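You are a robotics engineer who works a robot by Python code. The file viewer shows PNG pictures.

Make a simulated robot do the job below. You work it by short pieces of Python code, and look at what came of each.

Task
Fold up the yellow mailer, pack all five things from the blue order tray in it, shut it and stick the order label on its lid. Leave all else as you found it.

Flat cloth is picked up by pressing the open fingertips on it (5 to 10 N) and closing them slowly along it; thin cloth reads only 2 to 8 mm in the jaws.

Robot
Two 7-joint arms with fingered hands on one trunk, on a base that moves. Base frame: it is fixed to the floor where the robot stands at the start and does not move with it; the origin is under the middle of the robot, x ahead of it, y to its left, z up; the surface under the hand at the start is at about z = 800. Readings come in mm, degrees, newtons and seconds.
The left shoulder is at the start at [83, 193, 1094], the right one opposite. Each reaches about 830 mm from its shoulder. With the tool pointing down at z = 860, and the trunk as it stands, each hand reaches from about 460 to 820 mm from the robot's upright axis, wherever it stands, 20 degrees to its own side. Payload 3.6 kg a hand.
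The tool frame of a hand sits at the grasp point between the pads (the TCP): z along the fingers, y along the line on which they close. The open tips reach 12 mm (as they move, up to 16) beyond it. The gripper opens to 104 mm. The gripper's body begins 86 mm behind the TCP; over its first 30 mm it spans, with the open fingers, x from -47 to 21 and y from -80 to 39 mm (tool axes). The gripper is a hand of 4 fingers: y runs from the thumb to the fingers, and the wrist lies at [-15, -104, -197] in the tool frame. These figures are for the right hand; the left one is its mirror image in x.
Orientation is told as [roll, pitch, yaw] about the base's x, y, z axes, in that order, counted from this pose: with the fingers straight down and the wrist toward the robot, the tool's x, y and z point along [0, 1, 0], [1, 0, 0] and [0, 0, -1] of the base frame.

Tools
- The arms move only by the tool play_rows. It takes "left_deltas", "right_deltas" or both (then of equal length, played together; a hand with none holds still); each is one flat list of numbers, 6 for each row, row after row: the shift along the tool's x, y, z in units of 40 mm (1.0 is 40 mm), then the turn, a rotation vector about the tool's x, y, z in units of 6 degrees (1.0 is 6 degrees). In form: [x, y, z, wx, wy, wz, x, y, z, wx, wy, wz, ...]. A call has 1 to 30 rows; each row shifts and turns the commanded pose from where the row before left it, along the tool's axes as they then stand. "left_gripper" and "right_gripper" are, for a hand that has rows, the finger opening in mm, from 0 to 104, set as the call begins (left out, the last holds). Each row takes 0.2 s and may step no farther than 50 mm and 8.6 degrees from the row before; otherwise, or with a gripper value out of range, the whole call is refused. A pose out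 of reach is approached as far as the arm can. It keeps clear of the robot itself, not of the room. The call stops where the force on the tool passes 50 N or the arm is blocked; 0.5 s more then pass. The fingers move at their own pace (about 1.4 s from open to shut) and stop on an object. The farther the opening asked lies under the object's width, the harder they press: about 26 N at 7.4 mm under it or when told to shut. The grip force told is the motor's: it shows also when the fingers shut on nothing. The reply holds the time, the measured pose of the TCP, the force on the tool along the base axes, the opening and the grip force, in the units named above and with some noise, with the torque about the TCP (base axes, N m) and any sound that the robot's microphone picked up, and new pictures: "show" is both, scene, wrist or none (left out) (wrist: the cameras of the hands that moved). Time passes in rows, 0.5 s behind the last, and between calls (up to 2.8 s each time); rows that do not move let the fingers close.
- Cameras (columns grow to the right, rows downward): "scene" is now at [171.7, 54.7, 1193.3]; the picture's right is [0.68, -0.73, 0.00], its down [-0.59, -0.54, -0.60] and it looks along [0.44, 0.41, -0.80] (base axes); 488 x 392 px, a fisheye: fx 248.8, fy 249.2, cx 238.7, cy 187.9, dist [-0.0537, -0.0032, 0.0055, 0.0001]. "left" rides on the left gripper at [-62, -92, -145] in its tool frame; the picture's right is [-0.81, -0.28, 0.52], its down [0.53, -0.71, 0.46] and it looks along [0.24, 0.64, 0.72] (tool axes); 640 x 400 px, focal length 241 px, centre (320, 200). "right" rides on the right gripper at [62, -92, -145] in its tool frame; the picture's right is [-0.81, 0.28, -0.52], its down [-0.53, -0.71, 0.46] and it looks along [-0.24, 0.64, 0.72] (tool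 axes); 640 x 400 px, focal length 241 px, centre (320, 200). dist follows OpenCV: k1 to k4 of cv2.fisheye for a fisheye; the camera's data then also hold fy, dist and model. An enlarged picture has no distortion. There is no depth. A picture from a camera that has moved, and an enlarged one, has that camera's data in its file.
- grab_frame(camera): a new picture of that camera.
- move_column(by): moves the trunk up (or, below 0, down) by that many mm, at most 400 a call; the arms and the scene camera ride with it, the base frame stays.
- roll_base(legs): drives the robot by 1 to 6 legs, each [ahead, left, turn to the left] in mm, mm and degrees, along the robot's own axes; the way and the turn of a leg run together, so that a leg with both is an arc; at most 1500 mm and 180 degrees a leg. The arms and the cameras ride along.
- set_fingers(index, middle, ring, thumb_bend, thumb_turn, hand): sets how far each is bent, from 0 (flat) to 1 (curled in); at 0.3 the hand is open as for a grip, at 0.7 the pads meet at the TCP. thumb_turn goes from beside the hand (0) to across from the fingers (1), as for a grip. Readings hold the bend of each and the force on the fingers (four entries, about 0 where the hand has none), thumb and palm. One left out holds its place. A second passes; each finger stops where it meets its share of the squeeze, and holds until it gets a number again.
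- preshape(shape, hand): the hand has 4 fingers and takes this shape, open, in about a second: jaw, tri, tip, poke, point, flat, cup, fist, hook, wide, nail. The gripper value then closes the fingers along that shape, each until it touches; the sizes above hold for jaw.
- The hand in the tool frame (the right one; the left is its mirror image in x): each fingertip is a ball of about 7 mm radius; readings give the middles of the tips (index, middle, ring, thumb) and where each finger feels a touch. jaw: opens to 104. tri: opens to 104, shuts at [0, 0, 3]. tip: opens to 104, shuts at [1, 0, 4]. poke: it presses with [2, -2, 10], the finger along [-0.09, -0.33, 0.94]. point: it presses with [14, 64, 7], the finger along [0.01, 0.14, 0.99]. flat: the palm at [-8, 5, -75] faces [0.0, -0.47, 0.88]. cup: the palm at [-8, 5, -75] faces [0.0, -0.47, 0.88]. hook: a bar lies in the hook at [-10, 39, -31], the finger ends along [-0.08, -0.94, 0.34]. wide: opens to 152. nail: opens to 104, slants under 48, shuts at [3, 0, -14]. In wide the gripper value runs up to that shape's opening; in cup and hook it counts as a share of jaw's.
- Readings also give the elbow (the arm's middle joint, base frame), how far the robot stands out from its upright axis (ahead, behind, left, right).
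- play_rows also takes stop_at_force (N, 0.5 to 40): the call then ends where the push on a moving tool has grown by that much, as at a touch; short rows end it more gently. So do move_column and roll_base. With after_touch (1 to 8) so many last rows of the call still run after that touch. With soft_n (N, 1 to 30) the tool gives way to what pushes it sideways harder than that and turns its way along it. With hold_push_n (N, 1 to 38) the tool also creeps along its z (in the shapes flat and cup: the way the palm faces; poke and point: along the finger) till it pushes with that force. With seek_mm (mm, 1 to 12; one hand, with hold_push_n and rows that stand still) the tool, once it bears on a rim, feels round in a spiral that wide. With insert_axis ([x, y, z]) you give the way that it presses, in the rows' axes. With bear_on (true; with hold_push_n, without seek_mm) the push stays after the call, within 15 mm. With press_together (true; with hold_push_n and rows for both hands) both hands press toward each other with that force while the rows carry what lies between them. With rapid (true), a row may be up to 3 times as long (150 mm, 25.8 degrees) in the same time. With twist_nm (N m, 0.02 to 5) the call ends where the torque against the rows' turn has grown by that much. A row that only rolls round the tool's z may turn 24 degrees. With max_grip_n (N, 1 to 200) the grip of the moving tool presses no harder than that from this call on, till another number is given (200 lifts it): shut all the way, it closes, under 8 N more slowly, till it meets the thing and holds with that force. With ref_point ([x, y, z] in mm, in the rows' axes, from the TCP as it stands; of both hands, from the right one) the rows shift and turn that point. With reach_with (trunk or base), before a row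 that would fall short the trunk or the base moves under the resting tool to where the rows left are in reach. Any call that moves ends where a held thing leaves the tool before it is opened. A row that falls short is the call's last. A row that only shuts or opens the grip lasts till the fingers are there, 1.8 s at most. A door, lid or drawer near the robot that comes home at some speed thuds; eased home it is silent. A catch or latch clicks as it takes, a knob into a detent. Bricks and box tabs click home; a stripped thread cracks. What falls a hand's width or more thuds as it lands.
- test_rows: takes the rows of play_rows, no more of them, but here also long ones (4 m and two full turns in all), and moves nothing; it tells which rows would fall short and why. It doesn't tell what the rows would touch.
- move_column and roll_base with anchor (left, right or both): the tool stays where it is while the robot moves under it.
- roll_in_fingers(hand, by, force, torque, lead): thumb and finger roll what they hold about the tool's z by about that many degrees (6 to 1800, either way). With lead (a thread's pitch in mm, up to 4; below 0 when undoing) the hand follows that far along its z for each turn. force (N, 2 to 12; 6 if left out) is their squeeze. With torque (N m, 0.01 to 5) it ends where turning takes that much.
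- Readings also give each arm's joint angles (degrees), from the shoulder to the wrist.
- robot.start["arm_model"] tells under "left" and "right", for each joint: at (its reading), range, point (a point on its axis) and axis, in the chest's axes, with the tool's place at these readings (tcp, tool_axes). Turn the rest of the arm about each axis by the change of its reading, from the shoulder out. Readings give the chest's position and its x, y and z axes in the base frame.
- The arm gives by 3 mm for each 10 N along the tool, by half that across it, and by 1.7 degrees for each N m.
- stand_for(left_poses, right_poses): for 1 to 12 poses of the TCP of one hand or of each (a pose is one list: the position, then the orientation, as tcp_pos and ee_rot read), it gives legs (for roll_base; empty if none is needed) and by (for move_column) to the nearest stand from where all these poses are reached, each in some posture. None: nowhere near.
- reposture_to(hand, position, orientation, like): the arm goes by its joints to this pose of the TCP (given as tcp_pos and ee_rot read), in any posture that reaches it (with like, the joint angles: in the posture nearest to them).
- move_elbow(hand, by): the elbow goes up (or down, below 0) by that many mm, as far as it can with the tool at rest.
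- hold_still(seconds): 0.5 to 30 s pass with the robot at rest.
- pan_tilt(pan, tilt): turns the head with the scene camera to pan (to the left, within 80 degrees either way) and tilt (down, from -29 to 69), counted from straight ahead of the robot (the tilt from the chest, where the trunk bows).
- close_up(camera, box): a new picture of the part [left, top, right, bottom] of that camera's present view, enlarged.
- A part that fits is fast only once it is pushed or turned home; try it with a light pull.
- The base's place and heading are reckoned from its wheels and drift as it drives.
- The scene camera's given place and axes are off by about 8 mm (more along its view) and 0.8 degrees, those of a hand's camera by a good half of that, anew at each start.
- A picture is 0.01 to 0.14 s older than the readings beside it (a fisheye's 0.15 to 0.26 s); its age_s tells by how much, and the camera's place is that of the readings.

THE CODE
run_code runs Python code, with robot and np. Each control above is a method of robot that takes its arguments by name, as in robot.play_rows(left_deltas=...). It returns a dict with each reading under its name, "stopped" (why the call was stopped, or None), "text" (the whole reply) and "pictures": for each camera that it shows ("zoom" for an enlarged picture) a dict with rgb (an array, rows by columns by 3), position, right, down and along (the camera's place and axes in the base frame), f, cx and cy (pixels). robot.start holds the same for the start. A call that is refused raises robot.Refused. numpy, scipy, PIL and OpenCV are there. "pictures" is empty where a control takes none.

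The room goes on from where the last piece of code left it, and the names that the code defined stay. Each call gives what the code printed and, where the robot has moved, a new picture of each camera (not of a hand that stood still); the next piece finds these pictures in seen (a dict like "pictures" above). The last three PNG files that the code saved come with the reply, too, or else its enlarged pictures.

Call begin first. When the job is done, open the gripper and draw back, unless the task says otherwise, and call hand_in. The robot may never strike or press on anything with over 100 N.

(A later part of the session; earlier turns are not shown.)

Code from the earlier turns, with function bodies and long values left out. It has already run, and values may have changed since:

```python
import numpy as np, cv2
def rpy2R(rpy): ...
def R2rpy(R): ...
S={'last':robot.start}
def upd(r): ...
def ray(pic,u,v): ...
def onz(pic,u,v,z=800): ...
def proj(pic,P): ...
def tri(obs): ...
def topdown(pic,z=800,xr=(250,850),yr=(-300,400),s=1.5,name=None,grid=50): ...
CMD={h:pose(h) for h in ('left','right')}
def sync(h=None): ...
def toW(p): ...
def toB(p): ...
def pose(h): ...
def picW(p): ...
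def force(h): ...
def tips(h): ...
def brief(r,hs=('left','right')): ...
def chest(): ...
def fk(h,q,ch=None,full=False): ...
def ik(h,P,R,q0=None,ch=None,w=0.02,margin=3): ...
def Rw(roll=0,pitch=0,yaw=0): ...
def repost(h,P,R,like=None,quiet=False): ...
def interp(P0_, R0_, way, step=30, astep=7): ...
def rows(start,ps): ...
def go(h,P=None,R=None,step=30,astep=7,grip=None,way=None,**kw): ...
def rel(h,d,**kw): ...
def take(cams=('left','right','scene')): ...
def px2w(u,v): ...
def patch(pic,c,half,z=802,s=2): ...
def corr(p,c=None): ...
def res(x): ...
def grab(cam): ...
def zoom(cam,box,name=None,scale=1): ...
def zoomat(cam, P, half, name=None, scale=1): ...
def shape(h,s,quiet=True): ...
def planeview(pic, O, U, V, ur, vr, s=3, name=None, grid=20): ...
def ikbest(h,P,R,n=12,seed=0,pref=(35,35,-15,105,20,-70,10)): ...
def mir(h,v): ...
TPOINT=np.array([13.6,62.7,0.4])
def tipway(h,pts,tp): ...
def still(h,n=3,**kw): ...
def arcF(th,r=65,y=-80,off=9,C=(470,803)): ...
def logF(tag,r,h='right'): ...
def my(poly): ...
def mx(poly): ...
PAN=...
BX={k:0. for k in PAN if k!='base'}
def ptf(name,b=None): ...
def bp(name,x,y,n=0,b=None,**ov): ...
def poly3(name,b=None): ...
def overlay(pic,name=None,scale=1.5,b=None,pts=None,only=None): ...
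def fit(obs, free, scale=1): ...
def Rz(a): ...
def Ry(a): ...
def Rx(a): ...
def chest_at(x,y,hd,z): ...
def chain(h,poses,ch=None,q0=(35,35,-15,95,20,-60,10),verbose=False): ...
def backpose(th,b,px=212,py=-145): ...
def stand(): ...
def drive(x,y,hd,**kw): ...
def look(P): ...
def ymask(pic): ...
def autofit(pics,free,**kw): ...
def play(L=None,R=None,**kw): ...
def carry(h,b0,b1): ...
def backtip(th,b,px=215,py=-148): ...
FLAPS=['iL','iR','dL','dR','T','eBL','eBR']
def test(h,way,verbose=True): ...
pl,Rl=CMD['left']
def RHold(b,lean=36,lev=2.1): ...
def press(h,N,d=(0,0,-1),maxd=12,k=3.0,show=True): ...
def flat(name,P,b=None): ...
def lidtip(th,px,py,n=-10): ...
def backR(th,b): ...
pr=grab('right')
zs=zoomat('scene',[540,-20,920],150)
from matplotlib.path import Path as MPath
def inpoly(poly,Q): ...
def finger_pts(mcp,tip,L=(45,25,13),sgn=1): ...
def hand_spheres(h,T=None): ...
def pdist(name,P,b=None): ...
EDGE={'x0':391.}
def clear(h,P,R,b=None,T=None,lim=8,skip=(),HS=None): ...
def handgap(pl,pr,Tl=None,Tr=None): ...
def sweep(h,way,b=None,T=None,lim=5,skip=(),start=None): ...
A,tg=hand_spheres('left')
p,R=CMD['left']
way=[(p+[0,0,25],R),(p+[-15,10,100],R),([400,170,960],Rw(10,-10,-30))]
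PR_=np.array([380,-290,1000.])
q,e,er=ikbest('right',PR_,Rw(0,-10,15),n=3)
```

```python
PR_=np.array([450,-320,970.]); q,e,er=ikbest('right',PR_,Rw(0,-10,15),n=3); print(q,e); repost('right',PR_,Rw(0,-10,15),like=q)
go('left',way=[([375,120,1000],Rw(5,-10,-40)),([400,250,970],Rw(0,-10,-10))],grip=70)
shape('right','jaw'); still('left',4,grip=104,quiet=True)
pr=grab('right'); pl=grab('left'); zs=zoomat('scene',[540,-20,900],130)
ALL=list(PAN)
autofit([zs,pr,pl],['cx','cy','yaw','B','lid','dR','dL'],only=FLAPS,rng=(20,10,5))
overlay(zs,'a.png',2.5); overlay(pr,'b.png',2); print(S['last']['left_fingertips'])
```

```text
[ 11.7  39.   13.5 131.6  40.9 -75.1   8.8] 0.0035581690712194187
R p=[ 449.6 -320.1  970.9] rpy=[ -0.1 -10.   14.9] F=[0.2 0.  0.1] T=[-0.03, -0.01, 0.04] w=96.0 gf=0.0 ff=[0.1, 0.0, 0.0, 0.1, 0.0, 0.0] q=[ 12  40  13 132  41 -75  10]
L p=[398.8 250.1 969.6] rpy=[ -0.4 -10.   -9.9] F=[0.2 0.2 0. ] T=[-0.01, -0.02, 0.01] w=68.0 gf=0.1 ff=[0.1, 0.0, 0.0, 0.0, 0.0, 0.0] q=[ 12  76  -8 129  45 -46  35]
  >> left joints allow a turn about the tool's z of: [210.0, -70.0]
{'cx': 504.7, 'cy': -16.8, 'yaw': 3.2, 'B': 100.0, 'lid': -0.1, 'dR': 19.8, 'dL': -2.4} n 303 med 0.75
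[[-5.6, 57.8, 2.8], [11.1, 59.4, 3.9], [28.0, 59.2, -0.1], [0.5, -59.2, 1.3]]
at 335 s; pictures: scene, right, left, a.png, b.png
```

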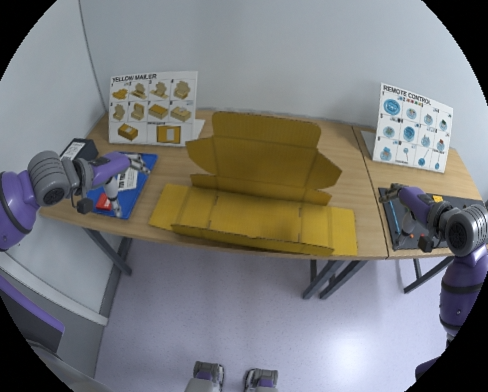

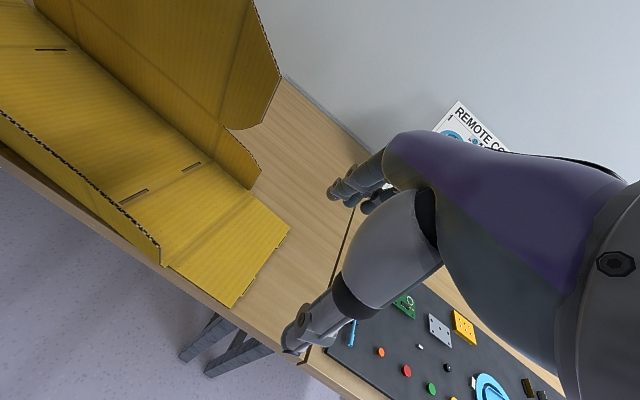

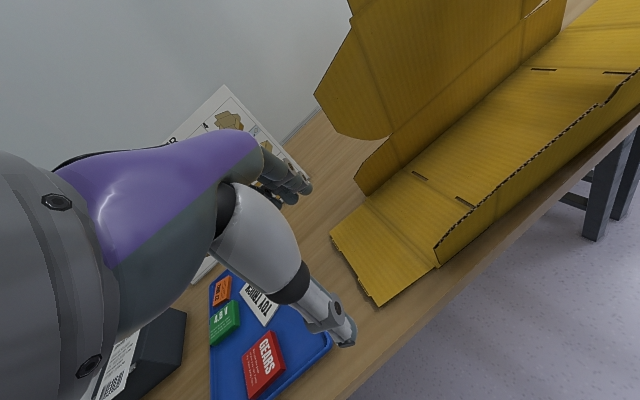

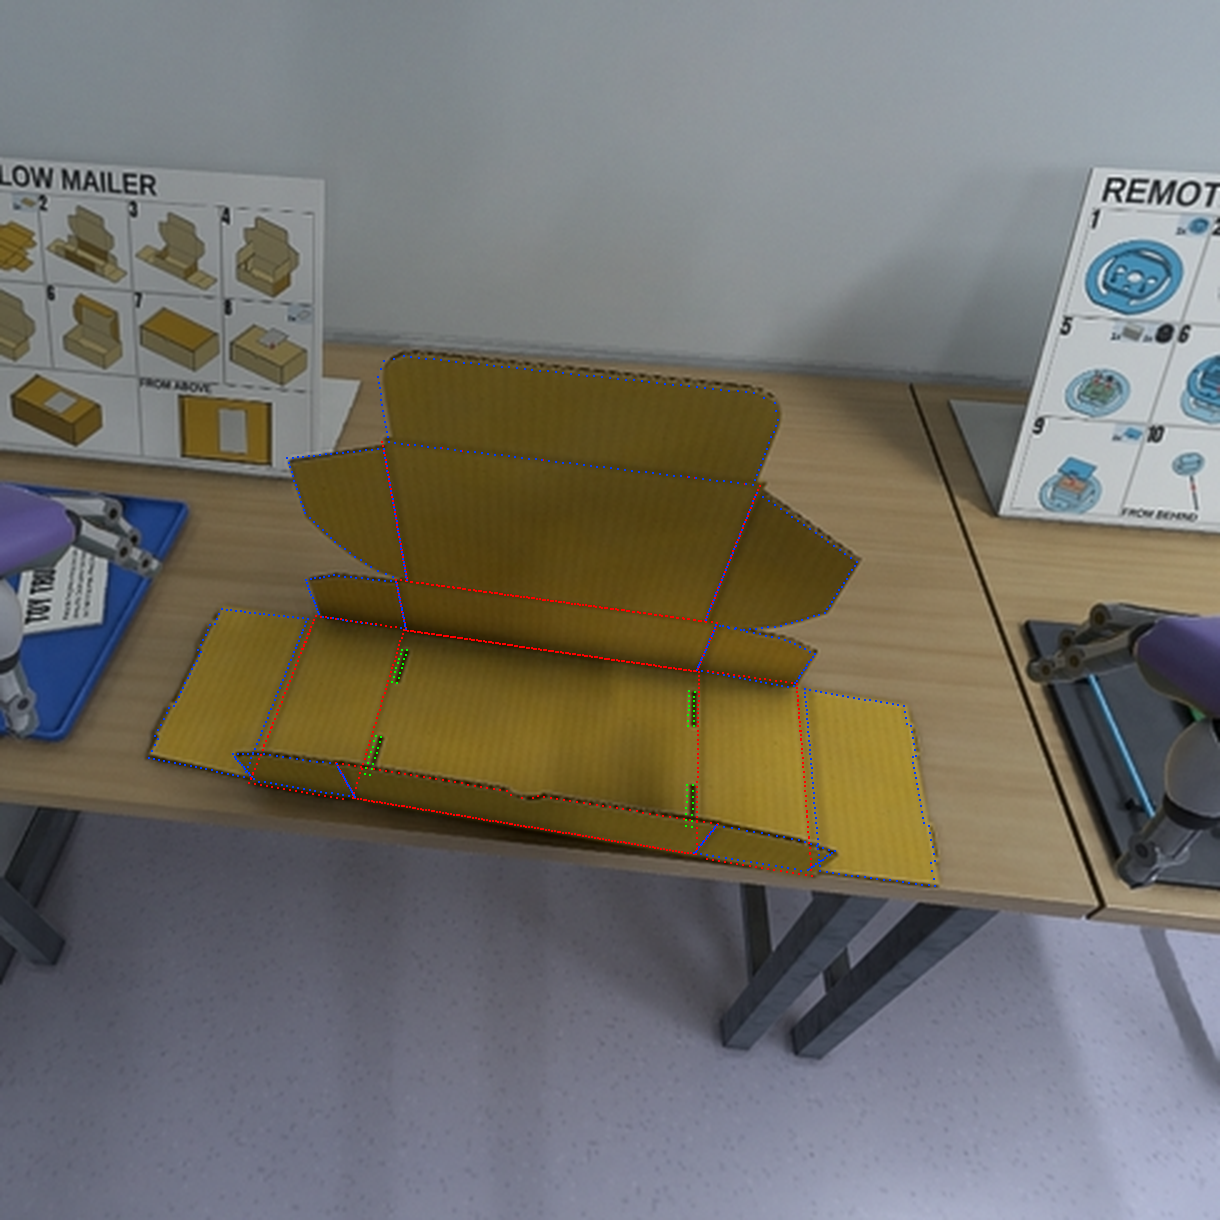

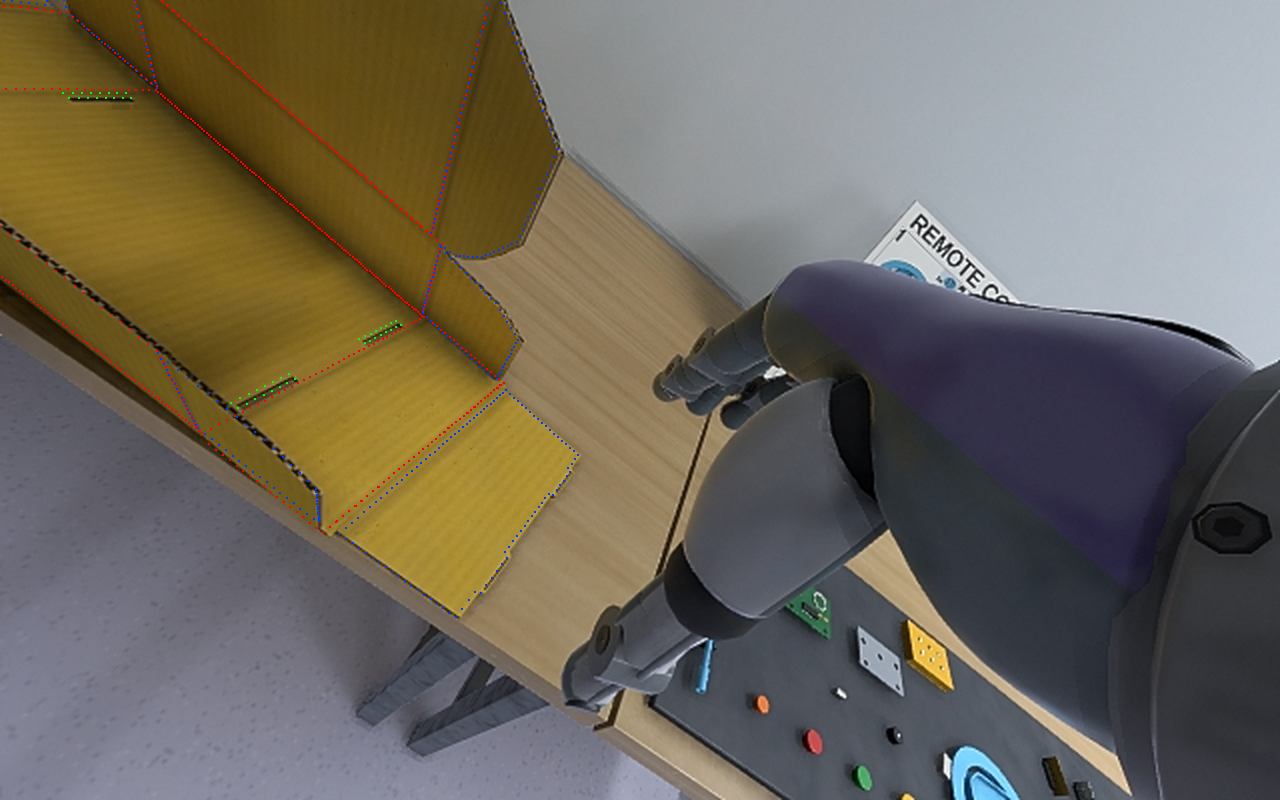

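```python
def jawtips(h,w):
    s=w/104; T=np.array([[6,7+52*s,3.5],[-11,7+52*s,4],[-27.5,8+52*s,0],[0,-8-51.5*s,2.5]]); return T*(np.array([-1,1,1]) if h=='left' else 1)
def holdpose(h,x,y,yaw,pitch=0,b=None):
    b=b or BX; R=Rz(b['yaw'])@Rw(0,pitch,yaw); P=bp('base',x,y,0,b); P[2]=809-(jawtips(h,80)@R.T)[:,2].min(); return P,R
PH,RH=holdpose('left',-8,28,-35)
print(clear('left',PH,RH,T=jawtips('left',80),lim=15))
wayL=[([400,120,970],RH),(PH+[-25,10,130],RH),(PH+[-8,0,70],RH),(PH+[0,0,10],RH)]
sweep('left',wayL,T=jawtips('left',80)); test('left',wayL)
def frame_from(z,y):
    z=np.array(z,float); z/=np.linalg.norm(z); y=np.array(y,float); y-=z*(y@z); y/=np.linalg.norm(y); return np.c_[np.cross(y,z),y,z]
def wrench(extra=0,back=0,**ov):
    b=dict(BX); b.update(ov); Rf,t=ptf('dR',b); Tj=jawtips('right',46)
    z=np.array([-np.cos(np.radians(30)),np.sin(np.radians(30)),0]); u=np.array([z[1],-z[0],0]); a=np.radians(23+extra)
    Rl=frame_from(z,u*np.cos(a)+np.array([0,0,-1])*np.sin(a)); mid=np.array([267,-151,0])-z*back
    return t+Rf@(mid-Rl@(Tj[0]+Tj[3])/2),Rf@Rl
TJ=jawtips('right',46)
for e in (0,18):
    P,R=wrench(e); print(e,P,R2rpy(R),[flat('dR',P+R@t_) for t_ in TJ],clear('right',P,R,T=TJ,lim=10))
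wayR=[([500,-300,1060],wrench(18,70)[1]),wrench(18,70),wrench(18),wrench(0)]
sweep('right',wayR[:3],T=TJ); test('right',wayR+[wrench(0,dR=0,B=92),wrench(0,dR=-25,B=85)]); print(handgap((PH,RH),wrench(18)))
```

```text
base/mid3 -1, base/idx3 -1, base/th3 0, table/mid3 1, table/idx3 2, table/th3 2, base/ring3 3
every row is in reach
0 [ 551.9 -166.2  985.4] [  4.4 -34.3  51.6] [array([ 281.1, -125.5,   -9.1]), array([ 277.4, -131. ,  -24.8]), array([ 278.1, -137.8,  -40.3]), array([ 252.9, -176.5,    9.1])] dR/th3 1, dR/idx3 1, dR/idx2 3, lid/idx3 7, lid/idx2 7, dR/th2 7, dR/idx1 8
18 [ 551.4 -166.8  984.8] [ 15.9 -31.1  30.5] [array([ 279. , -129.2,  -17.7]), array([ 273. , -138.6,  -30.5]), array([ 271.4, -149.3,  -43.6]), array([ 255. , -172.8,   17.7])] dR/idx3 10, dR/th3 10
right hand would fall short: row 6 (row 6: the arm is stretched; short by 20.0 mm and 12.0 degrees; the last pose is in reach with the trunk moved by -200.0 mm; with reach_with the robot looks for a place from which the rows are in reach)
(169, 'palm', 'idx3')
at 337 s; pictures: scene
```

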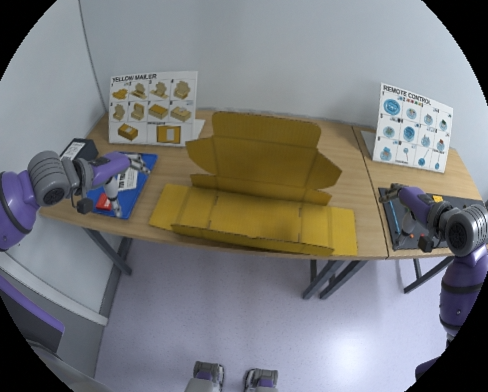

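```python
drive(65,-65,8)
def measure(free,only=None,cams=('left','right'),C=None,half=135,rng=(12,8,4),show='a.png',scale=2.2):
    global zs,pics
    zs=zoomat('scene',bp('base',20,0,80) if C is None else C,half); pics={c:grab(c) for c in cams}
    try: autofit([zs]+list(pics.values()),free,only=only or FLAPS,rng=rng)
    except Exception as e: print('fit failed',e)
    if show: overlay(zs,show,scale)
look([520,-20,860]); measure(['cx','cy','yaw','B','dR'],show=None)
PH,RH=holdpose('left',-8,28,-35)
wayL=[(PH+[-35,40,140],RH),(PH+[-8,0,70],RH),(PH+[0,0,10],RH)]
if sweep('left',wayL,T=jawtips('left',80)) and test('left',wayL):
    go('left',way=wayL,grip=80,step=20)
    go('left',PH-[0,0,5],step=3,stop_at_force=3,low=True,quiet=True)
    r=still('left',6,hold_push_n=14,bear_on=True,low=True); print(tips('left'))
wayR=[([500,-300,1060],wrench(18,70)[1]),wrench(18,70),wrench(18),wrench(0)]
sweep('right',wayR[:3],T=TJ); test('right',wayR+[wrench(0,dR=0,B=92),wrench(0,dR=-25,B=85)])
```

```text
L p=[452.8 271.4 969.4] rpy=[ -0.1 -10.   -7.9] F=[-0.3  0.4  0.2] T=[-0.02, 0.01, 0.02] w=102.3 gf=0.1 ff=[0.0, 0.0, 0.0, 0.0, 0.0, 0.1] q=[ 12  76  -8 129  45 -46  35]
R p=[ 524.2 -298.2  969.7] rpy=[  0. -10.  17.] F=[-0.4  1.4 -0.2] T=[0.01, 0.01, 0.02] w=97.5 gf=0.2 ff=[0.0, 0.0, 0.0, 0.0, 0.0, 0.0] q=[ 11  40  13 132  41 -74  10]
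(array([ 67.6, -65. ]), 7.699999999999999)
{'cx': 507.0, 'cy': -16.8, 'yaw': 3.4, 'B': 100.2, 'dR': 20.3} n 294 med 0.61
every row is in reach
L p=[496.2   9.8 821.2] rpy=[  0.2   0.1 -31.6] F=[ 0.3 -0.7 -0.5] T=[0.02, -0.04, 0.03] w=81.9 gf=0.0 ff=[0.1, 0.1, 0.0, 0.1, 0.0, 0.0] q=[ 44  27 -52 106  26 -63  16]
  >> left joints allow a turn about the tool's z of: [190.0, -120.0]
L p=[498.3   9.1 813.3] rpy=[  0.3  -0.9 -31.6] F=[-3.   2.7 14.6] T=[-0.08, -0.23, 0.03] w=77.7 gf=0.1 ff=[0.0, 11.0, 0.0, 0.1, 3.7, 0.0] q=[ 43  27 -52 105  25 -61  16]
  >> left_mean force: [-1.48, 0.81, 12.54]
  >> left_still pressing with: 14
  >> left_touch: [-, [7.7, 47.1, 11.9], -, [-3.6, -54.6, 9.6]]
  >> right_mean force: [0.17, -0.04, 0.0]
  >> left joints allow a turn about the tool's z of: [180.0, -120.0]
[[534.1 -20.  810.4]
 [543.   -6.1 810.2]
 [552.5   8.2 814.1]
 [456.7  34.5 809.9]]
every row is in reach
at 356 s; pictures: scene, right, left, 381_zoom.png
```

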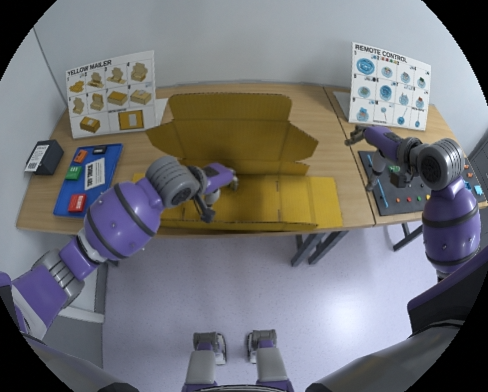

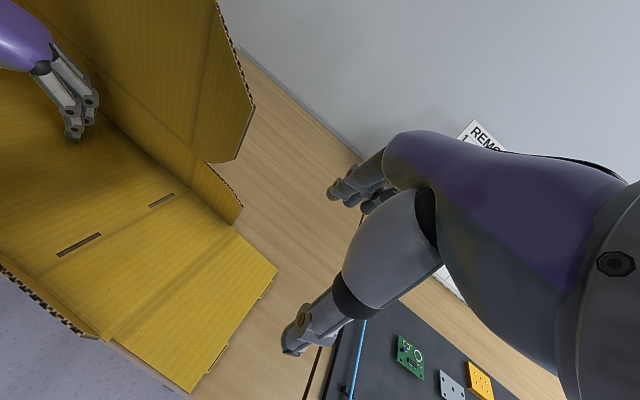

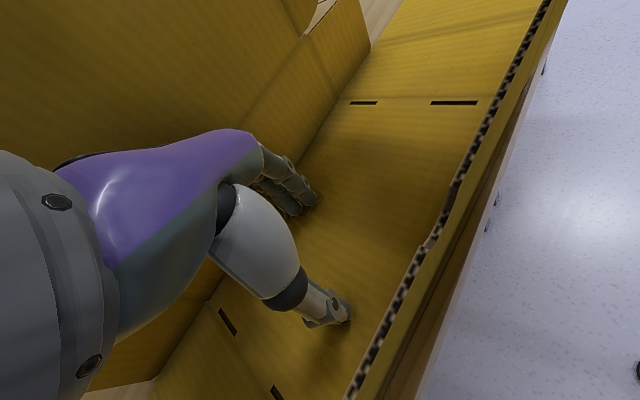

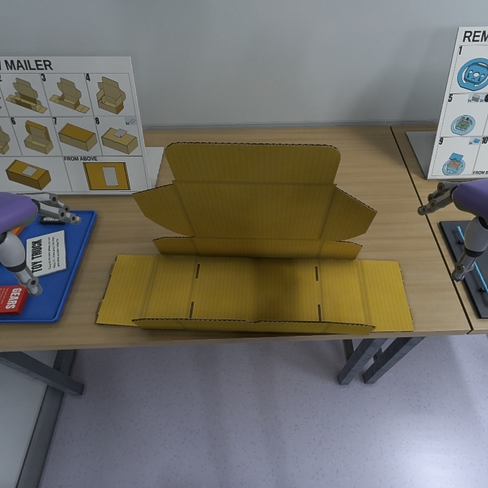

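```python
go('right',way=wayR[:2],grip=46); go('right',way=wayR[2:3],step=12)
print([flat('dR',t_) for t_ in tips('right')])
measure(['cx','cy','yaw','B','dR'],cams=('right',),C=bp('dR',260,-150),half=80)
overlay(pics['right'],'b.png',2)
```

```text
R p=[ 533.1 -198.9 1042.5] rpy=[ 15.8 -31.   30.2] F=[ 0.7 -1.   0.5] T=[0.01, -0.0, 0.02] w=45.1 gf=0.0 ff=[0.1, 0.0, 0.0, 0.0, 0.0, 0.1] q=[ 15  35  14 130  67 -59  -5]
  >> left_still pressing with: 14
  >> left_touch: [-, [7.6, 47.9, 10.9], -, [-3.0, -53.9, 10.1]]
  >> right joints allow a turn about the tool's z of: [80.0, -200.0]
R p=[ 553.9 -165.5  986.1] rpy=[ 15.7 -31.   30.2] F=[0.4 0.1 0.3] T=[0.03, 0.01, -0.04] w=45.1 gf=0.1 ff=[0.0, 0.0, 0.1, 0.0, 0.1, 0.0] q=[ 16  29   4 122  60 -52 -11]
  >> left_still pressing with: 14
  >> left_touch: [[-9.0, 46.0, 11.8], [8.0, 48.1, 11.9], -, [-3.0, -52.5, 11.6]]
  >> right joints allow a turn about the tool's z of: [110.0, -200.0]
[array([ 279.5, -127.9,  -17.5]), array([ 274.2, -137.5,  -31. ]), array([ 272. , -147.5,  -44.6]), array([ 256.3, -171.7,   17.4])]
{'cx': 506.3, 'cy': -17.2, 'yaw': 3.3, 'B': 100.0, 'dR': 20.3} n 152 med 0.63
at 362 s; pictures: scene, right, a.png, b.png
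```

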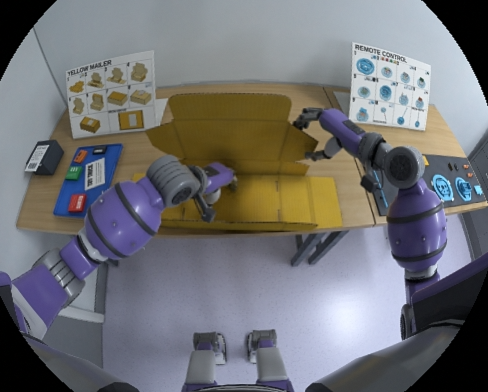

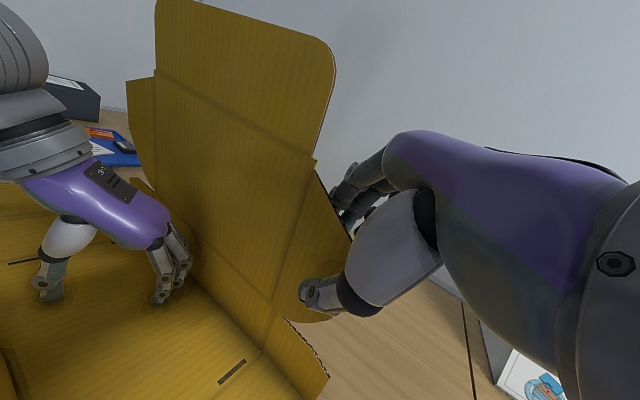

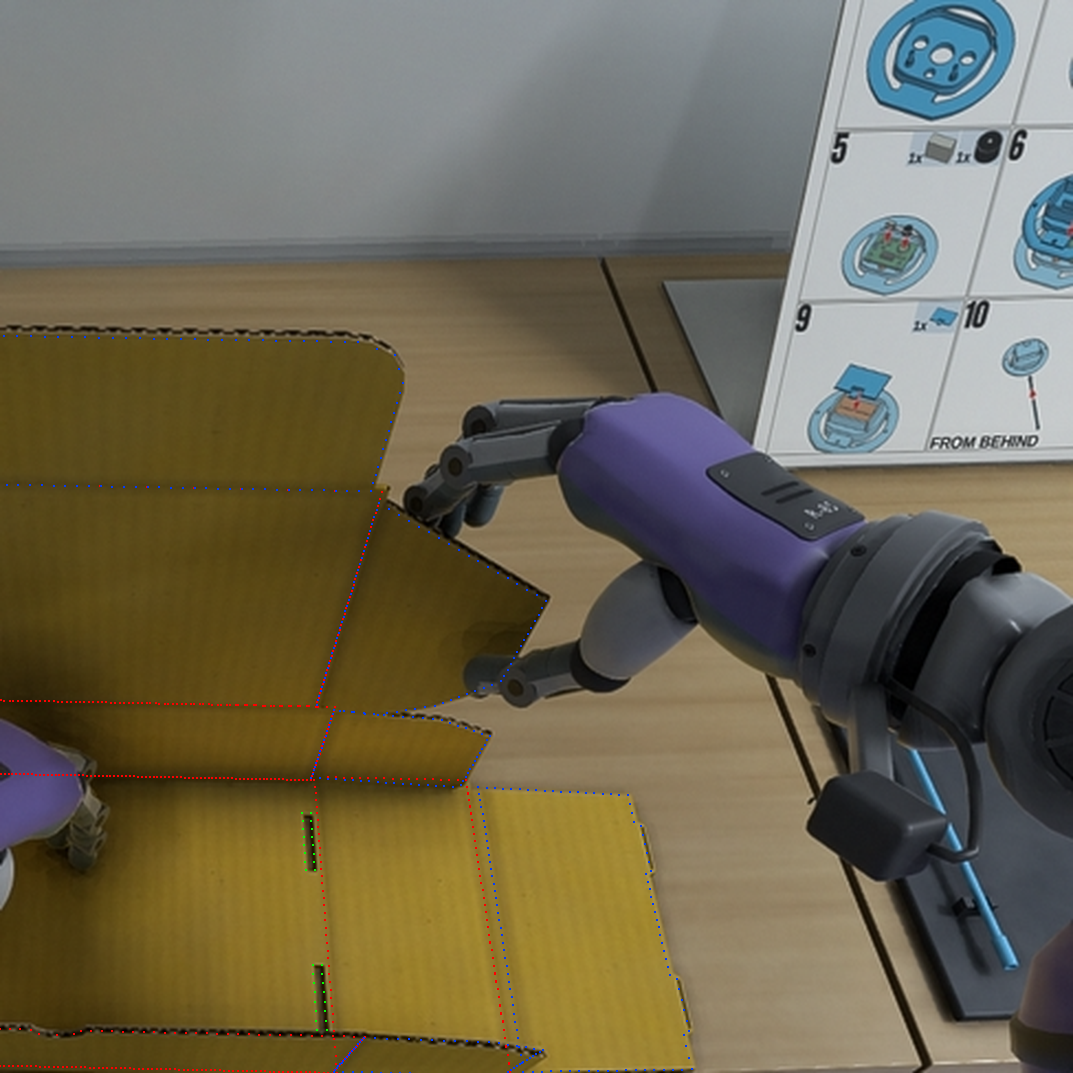

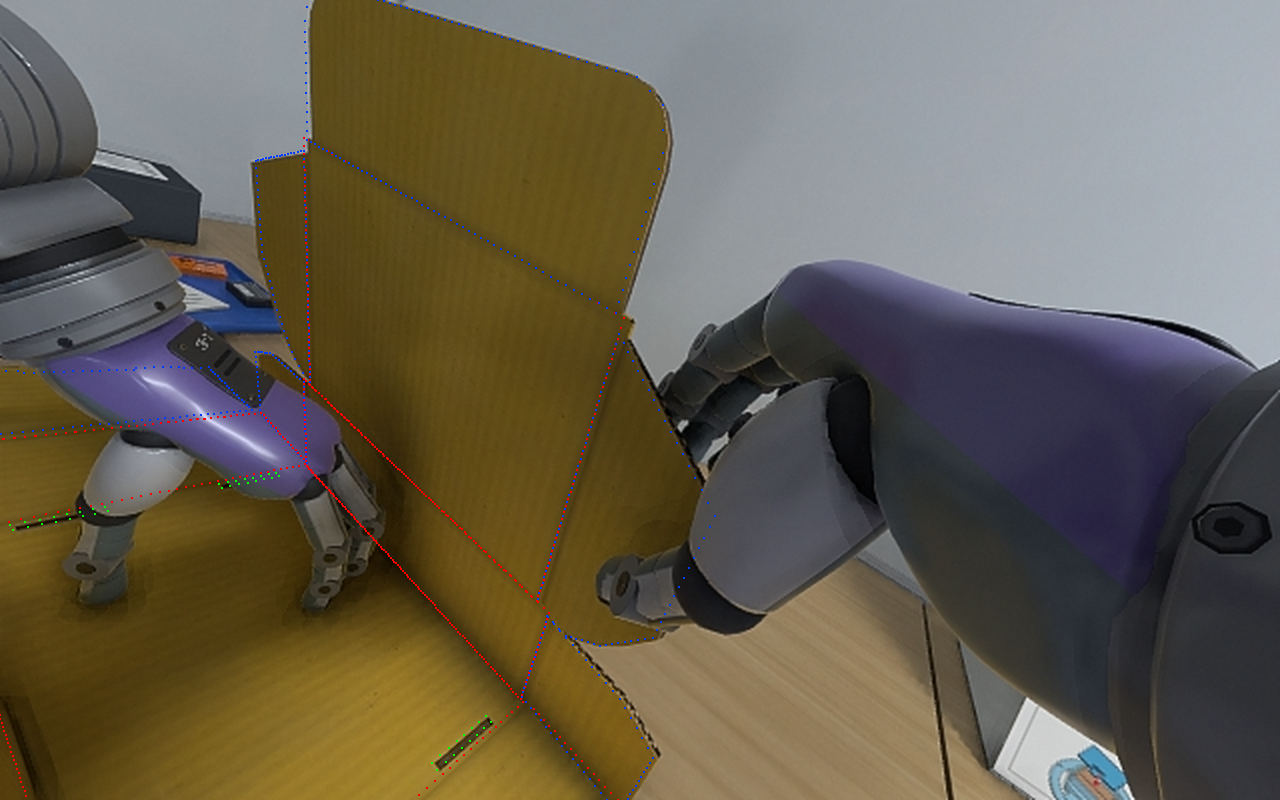

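```python
for ov in (dict(),dict(dR=8,B=96),dict(dR=-5,B=91),dict(dR=-16,B=86),dict(dR=-26,B=82)):
    w=wrench(0,**ov)
    if not test('right',[w],False): break
    r=go('right',way=[w],step=6,astep=3,quiet=True); print(ov,r['right_finger forces'],r['right_fingertips'][0],r['right_fingertips'][3],force('right'))
BX.update(dR=-15,B=83); measure(['B','dR'],cams=('right',),C=bp('dR',260,-150),half=80,show='b.png')
go('right',way=[wrench(10,dR=-8,B=86),wrench(18,dR=0,B=89)],step=6,astep=3)
BX.update(dR=0,B=90); measure(['B','dR'],cams=('right',),C=bp('dR',260,-150),half=80)
```

```text
{} [0.1, 0.0, 0.0, 0.0, 0.0, 0.0] [6.2, 29.2, 4.0] [0.0, -31.1, 2.5] [-0.2  0.3  1. ]
{'dR': 8, 'B': 96} [0.7, 0.1, 0.1, 0.0, 0.8, 0.0] [6.2, 29.2, 4.0] [1.4, -32.1, 2.9] [-0.6 -0.2 -0.7]
{'dR': -5, 'B': 91} [1.2, 0.0, 0.0, 0.0, 1.4, 0.1] [6.2, 29.2, 4.0] [-0.7, -30.8, 2.7] [ 0.6 -0.5 -0.1]
{'dR': -16, 'B': 86} [0.9, 0.0, 0.0, 0.0, 1.3, 0.0] [6.2, 29.2, 4.0] [-0.7, -30.8, 2.7] [ 0.5 -0.9  0.2]
right hand would fall short: row 1 (row 1: the arm is stretched; short by 5.0 mm and 2.0 degrees; the last pose is in reach with the trunk moved by -150.0 mm; with reach_with the robot looks for a place from which the rows are in reach)
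{'B': 84.7, 'dR': -8.2} n 151 med 1.07
R p=[ 602.5 -165.2  991.6] rpy=[ 21.6 -21.2  48.1] F=[-0.7 -0.2 -0.3] T=[-0.02, -0.03, -0.01] w=45.5 gf=0.1 ff=[0.1, 0.0, 0.1, 0.0, 0.0, 0.0] q=[ 44  38 -11  94  88 -67 -26]
  >> left_still pressing with: 14
  >> left_touch: [-, [7.8, 47.3, 11.6], -, [-3.5, -53.0, 10.4]]
  >> right joints allow a turn about the tool's z of: [190.0, -140.0]
{'B': 86.7, 'dR': -1.0} n 177 med 1.22
at 371 s; pictures: scene, right, left, b.png, a.png
```

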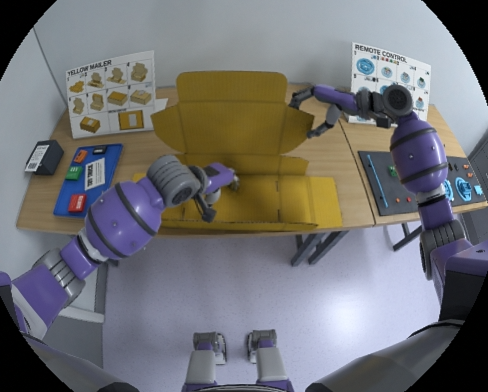

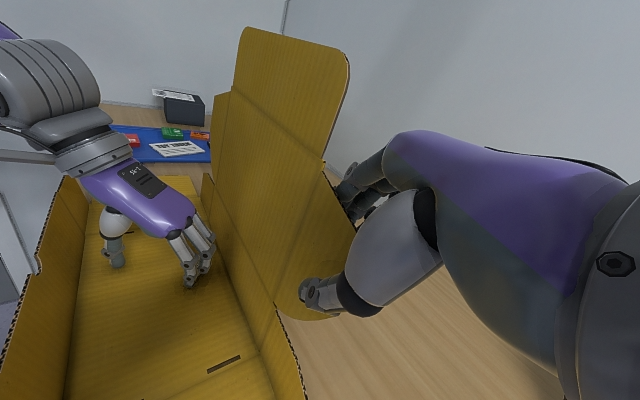

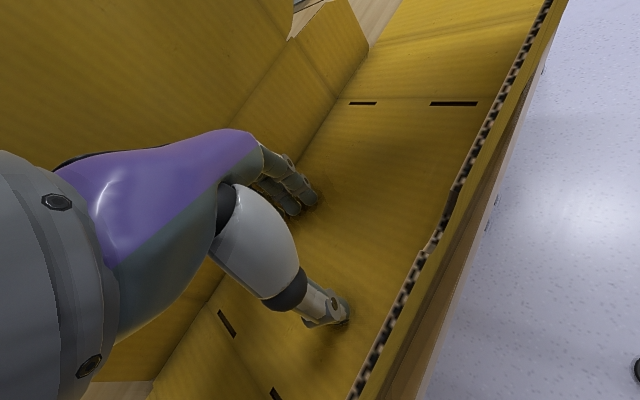

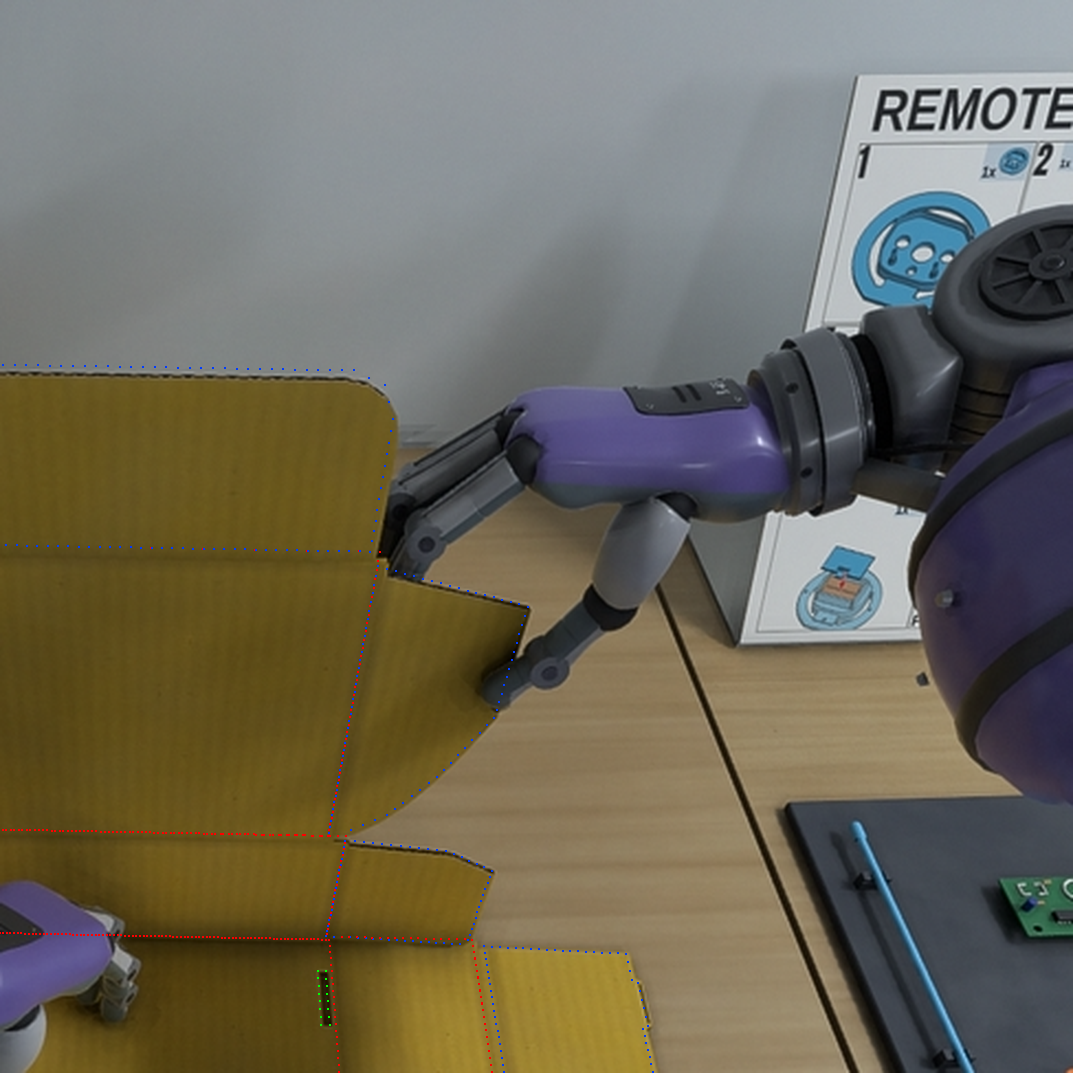

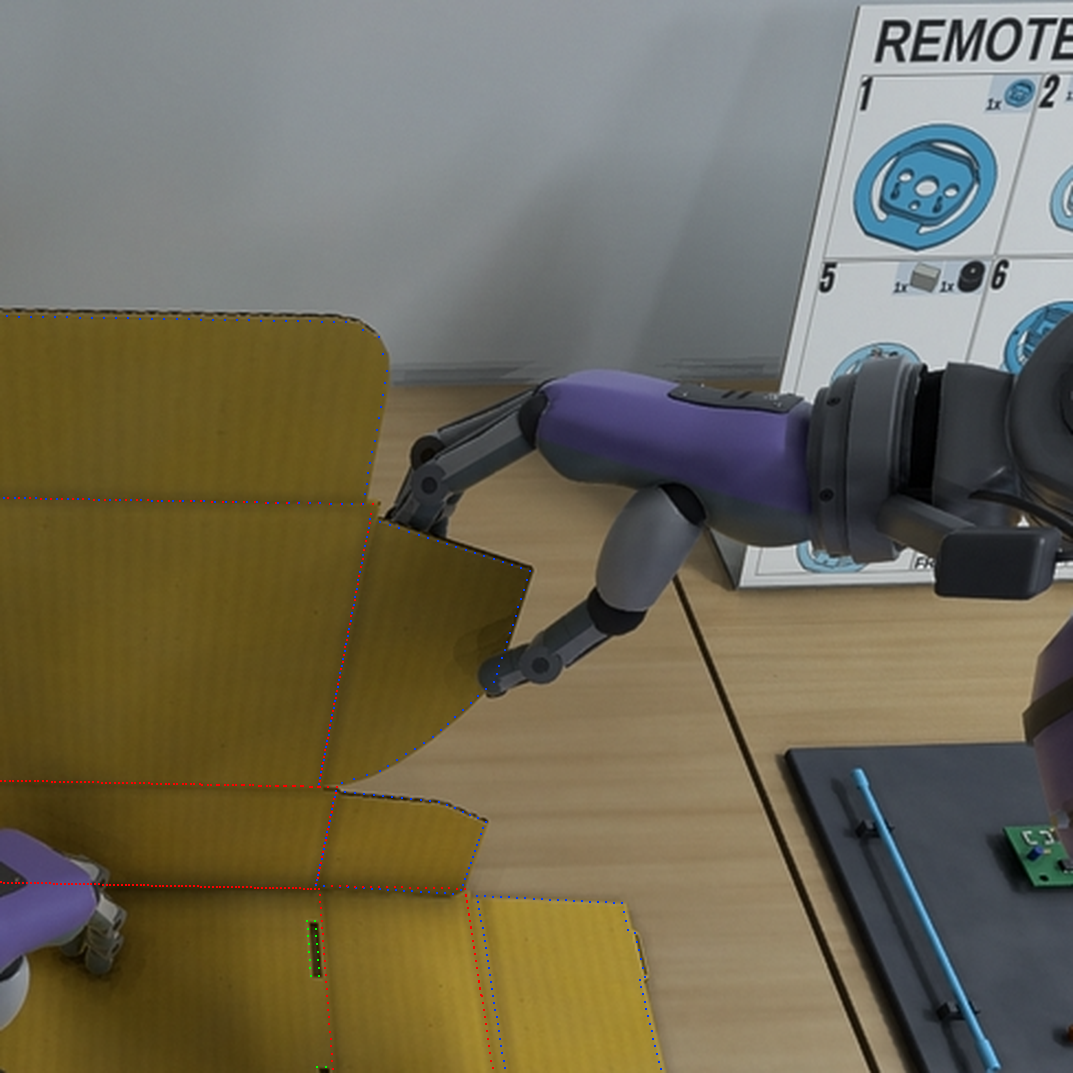

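```python
w=wrench(18,70,dR=0,B=89); go('right',way=[w,([480,-310,1020],Rw(10,-25,30)),([400,-260,930],Rw(0,-25,25))],step=20)
def unhold(h,up=25):
    sync(h); p,R=CMD[h]; go(h,p+[0,0,up],step=10,quiet=True,low=True); sync(h)
def hold(h,PH,RH,N=14,via=()):
    way=list(via)+[(PH+[0,0,10],RH)]
    ok=sweep(h,way,lim=3) and test(h,way+[(PH,RH)],False)
    if not ok: print('NOT MOVED'); return False
    go(h,way=way,step=20,quiet=True); go(h,PH-[0,0,5],step=3,stop_at_force=3,low=True,quiet=True)
    r=still(h,6,hold_push_n=N,bear_on=True,low=True,quiet=True); print('hold',h,force(h),r[h+'_finger forces'],[flat('base',t_) for t_ in tips(h)[[1,3]]]); return True
unhold('left')
RH=Rz(BX['yaw'])@Ry(-7)@Rw(0,0,-80); PH=bp('base',18,35); PH[2]=809-(jawtips('left',80)@RH.T)[:,2].min()
print(clear('left',PH,RH,b=dict(BX,F=132),lim=20))
hold('left',PH,RH,via=[(PH+[0,0,25],RH)])
shape('right','point'); upd(robot.hold_still(seconds=1)); print(S['last']['right_fingertips'])
measure(['cx','cy','yaw','B','dR'])
```

```text
R p=[ 408.1 -263.3  936.1] rpy=[  0.8 -25.2  25.5] F=[0.3 0.3 0.1] T=[0.02, -0.01, -0.01] w=45.5 gf=0.0 ff=[0.0, 0.0, 0.0, 0.0, 0.0, 0.1] q=[-24  18  26 144  54 -46 -24]
  >> left_still pressing with: 14
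  >> left_touch: [-, [8.5, 47.5, 11.6], -, [-3.4, -53.0, 9.5]]
  >> right hand out of reach, approached as far as the arm can: row 20 (row 20: joint 4 at its end (1 is at the shoulder); short by 9.0 mm and 1.0 degrees)
  >> right joints allow a turn about the tool's z of: [0.0, -220.0]
base/th3 -2, base/idx3 -1, base/mid3 0, table/th3 0, table/idx3 1, table/mid3 2, base/ring3 6
hold left [-2.9 -0.4 11.4] [3.2, 0.0, 0.0, 0.0, 9.0, 0.1] [array([37.6, -9.5, 10.5]), array([ 9.9, 82.9,  9.8])]
[[14.2, 61.6, 0.3], [-9.6, -6.9, -56.6], [-24.7, -10.8, -61.7], [18.4, 30.5, -27.2]]
{'cx': 504.9, 'cy': -15.4, 'yaw': 3.2, 'B': 87.4, 'dR': -4.7} n 287 med 0.89
at 384 s; pictures: scene, right, left, a.png
```

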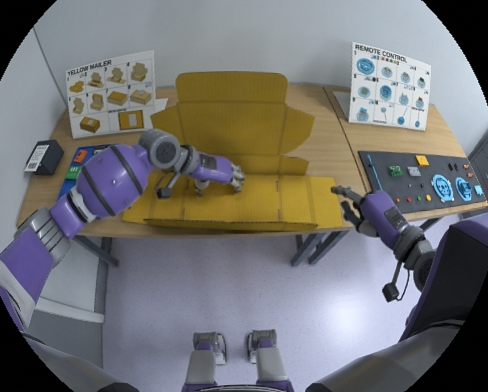

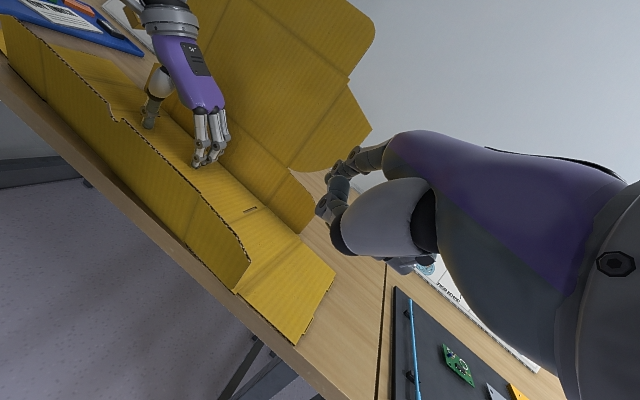

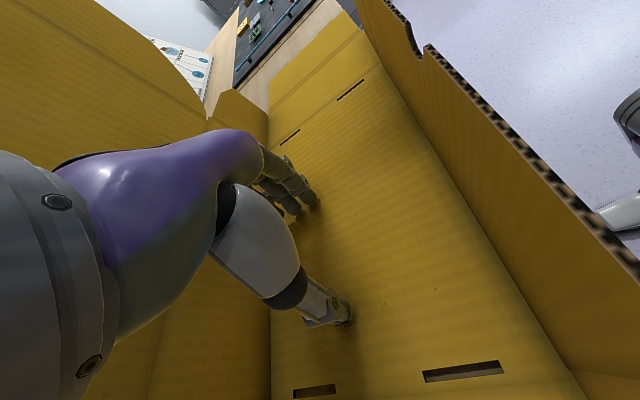

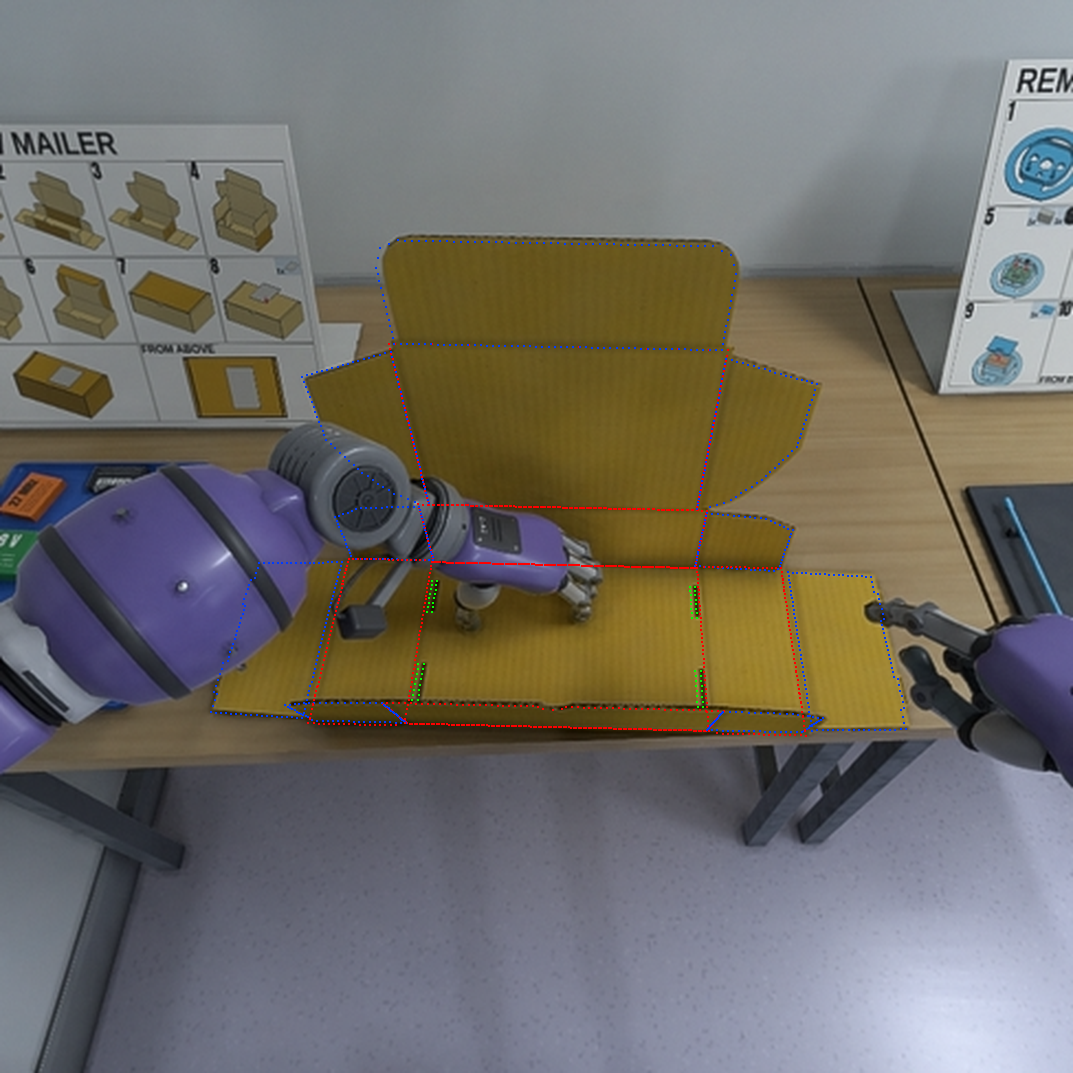

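```python
def fw(th,y=-25,r=62):
    R=Rz(BX['yaw'])@Rw(0,np.interp(th,[70,130],[-38,-20]),38); return bp('F',-81.5-r,y,-9,F=th)-R@TPOINT,R
P,R=fw(62)
via=[(P+[5,-130,45],R),(P,R)]
sweep('right',via); print([handgap(CMD['left'],fw(t)) for t in (90,130)])
if test('right',via+[fw(t) for t in (80,100,130)]):
    go('right',way=via,quiet=True)
    for t in (80,95,110,120,131):
        r=go('right',way=[fw(t)],step=6,quiet=True); logF(t,r)
    BX['F']=128; measure(['cx','cy','yaw'],show='b.png')
    go('right',way=[fw(t) for t in (110,90,68)],step=8,quiet=True)
    BX['F']=88; measure(['cx','cy','yaw'],C=bp('base',-60,0,40),half=90); overlay(pics['left'],'c.png',2)
```

```text
[(87, 'palm', 'idx3'), (51, 'idx1', 'idx3')]
every row is in reach
80 [404.2 -46.4 861.1] [0.4, 0.1, 0.0, 0.0, 0.0, 0.0] [[10.6, 69.0, 5.6], None, None, None] [-0.4  1.  -0.5] [0.5, 0.1, 0.0, 0.0, 13.0, 0.1] 
95 [420.4 -45.7 864.2] [1.3, 0.1, 0.0, 0.0, 0.0, 0.1] [[10.5, 68.3, 5.3], None, None, None] [-1.8 -1.  -0.6] [3.3, 0.1, 0.1, 0.1, 10.2, 0.0] 
110 [434.5 -44.3 863.4] [2.1, 0.0, 0.1, 0.0, 0.0, 0.0] [[10.0, 70.2, 5.4], None, None, None] [-2.9 -1.1  0.7] [0.3, 0.0, 0.0, 0.1, 13.2, 0.0] 
120 [445.2 -42.6 863.2] [2.4, 0.1, 0.1, 0.1, 0.0, 0.0] [[10.8, 71.1, 4.4], None, None, None] [-1.9  0.3  2.3] [3.1, 0.0, 0.0, 0.0, 10.9, 0.0] 
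131 [456.  -41.5 856.8] [3.1, 0.1, 0.0, 0.0, 0.0, 0.0] [[10.7, 68.9, 5.3], None, None, None] [-2.6  1.2  2. ] [3.2, 0.0, 0.0, 0.1, 12.0, 0.0] 
{'cx': 505.4, 'cy': -16.1, 'yaw': 3.1} n 208 med 0.89
{'cx': 509.6, 'cy': -15.7, 'yaw': 1.9} n 153 med 0.88
at 394 s; pictures: scene, right, b.png, a.png, c.png
```

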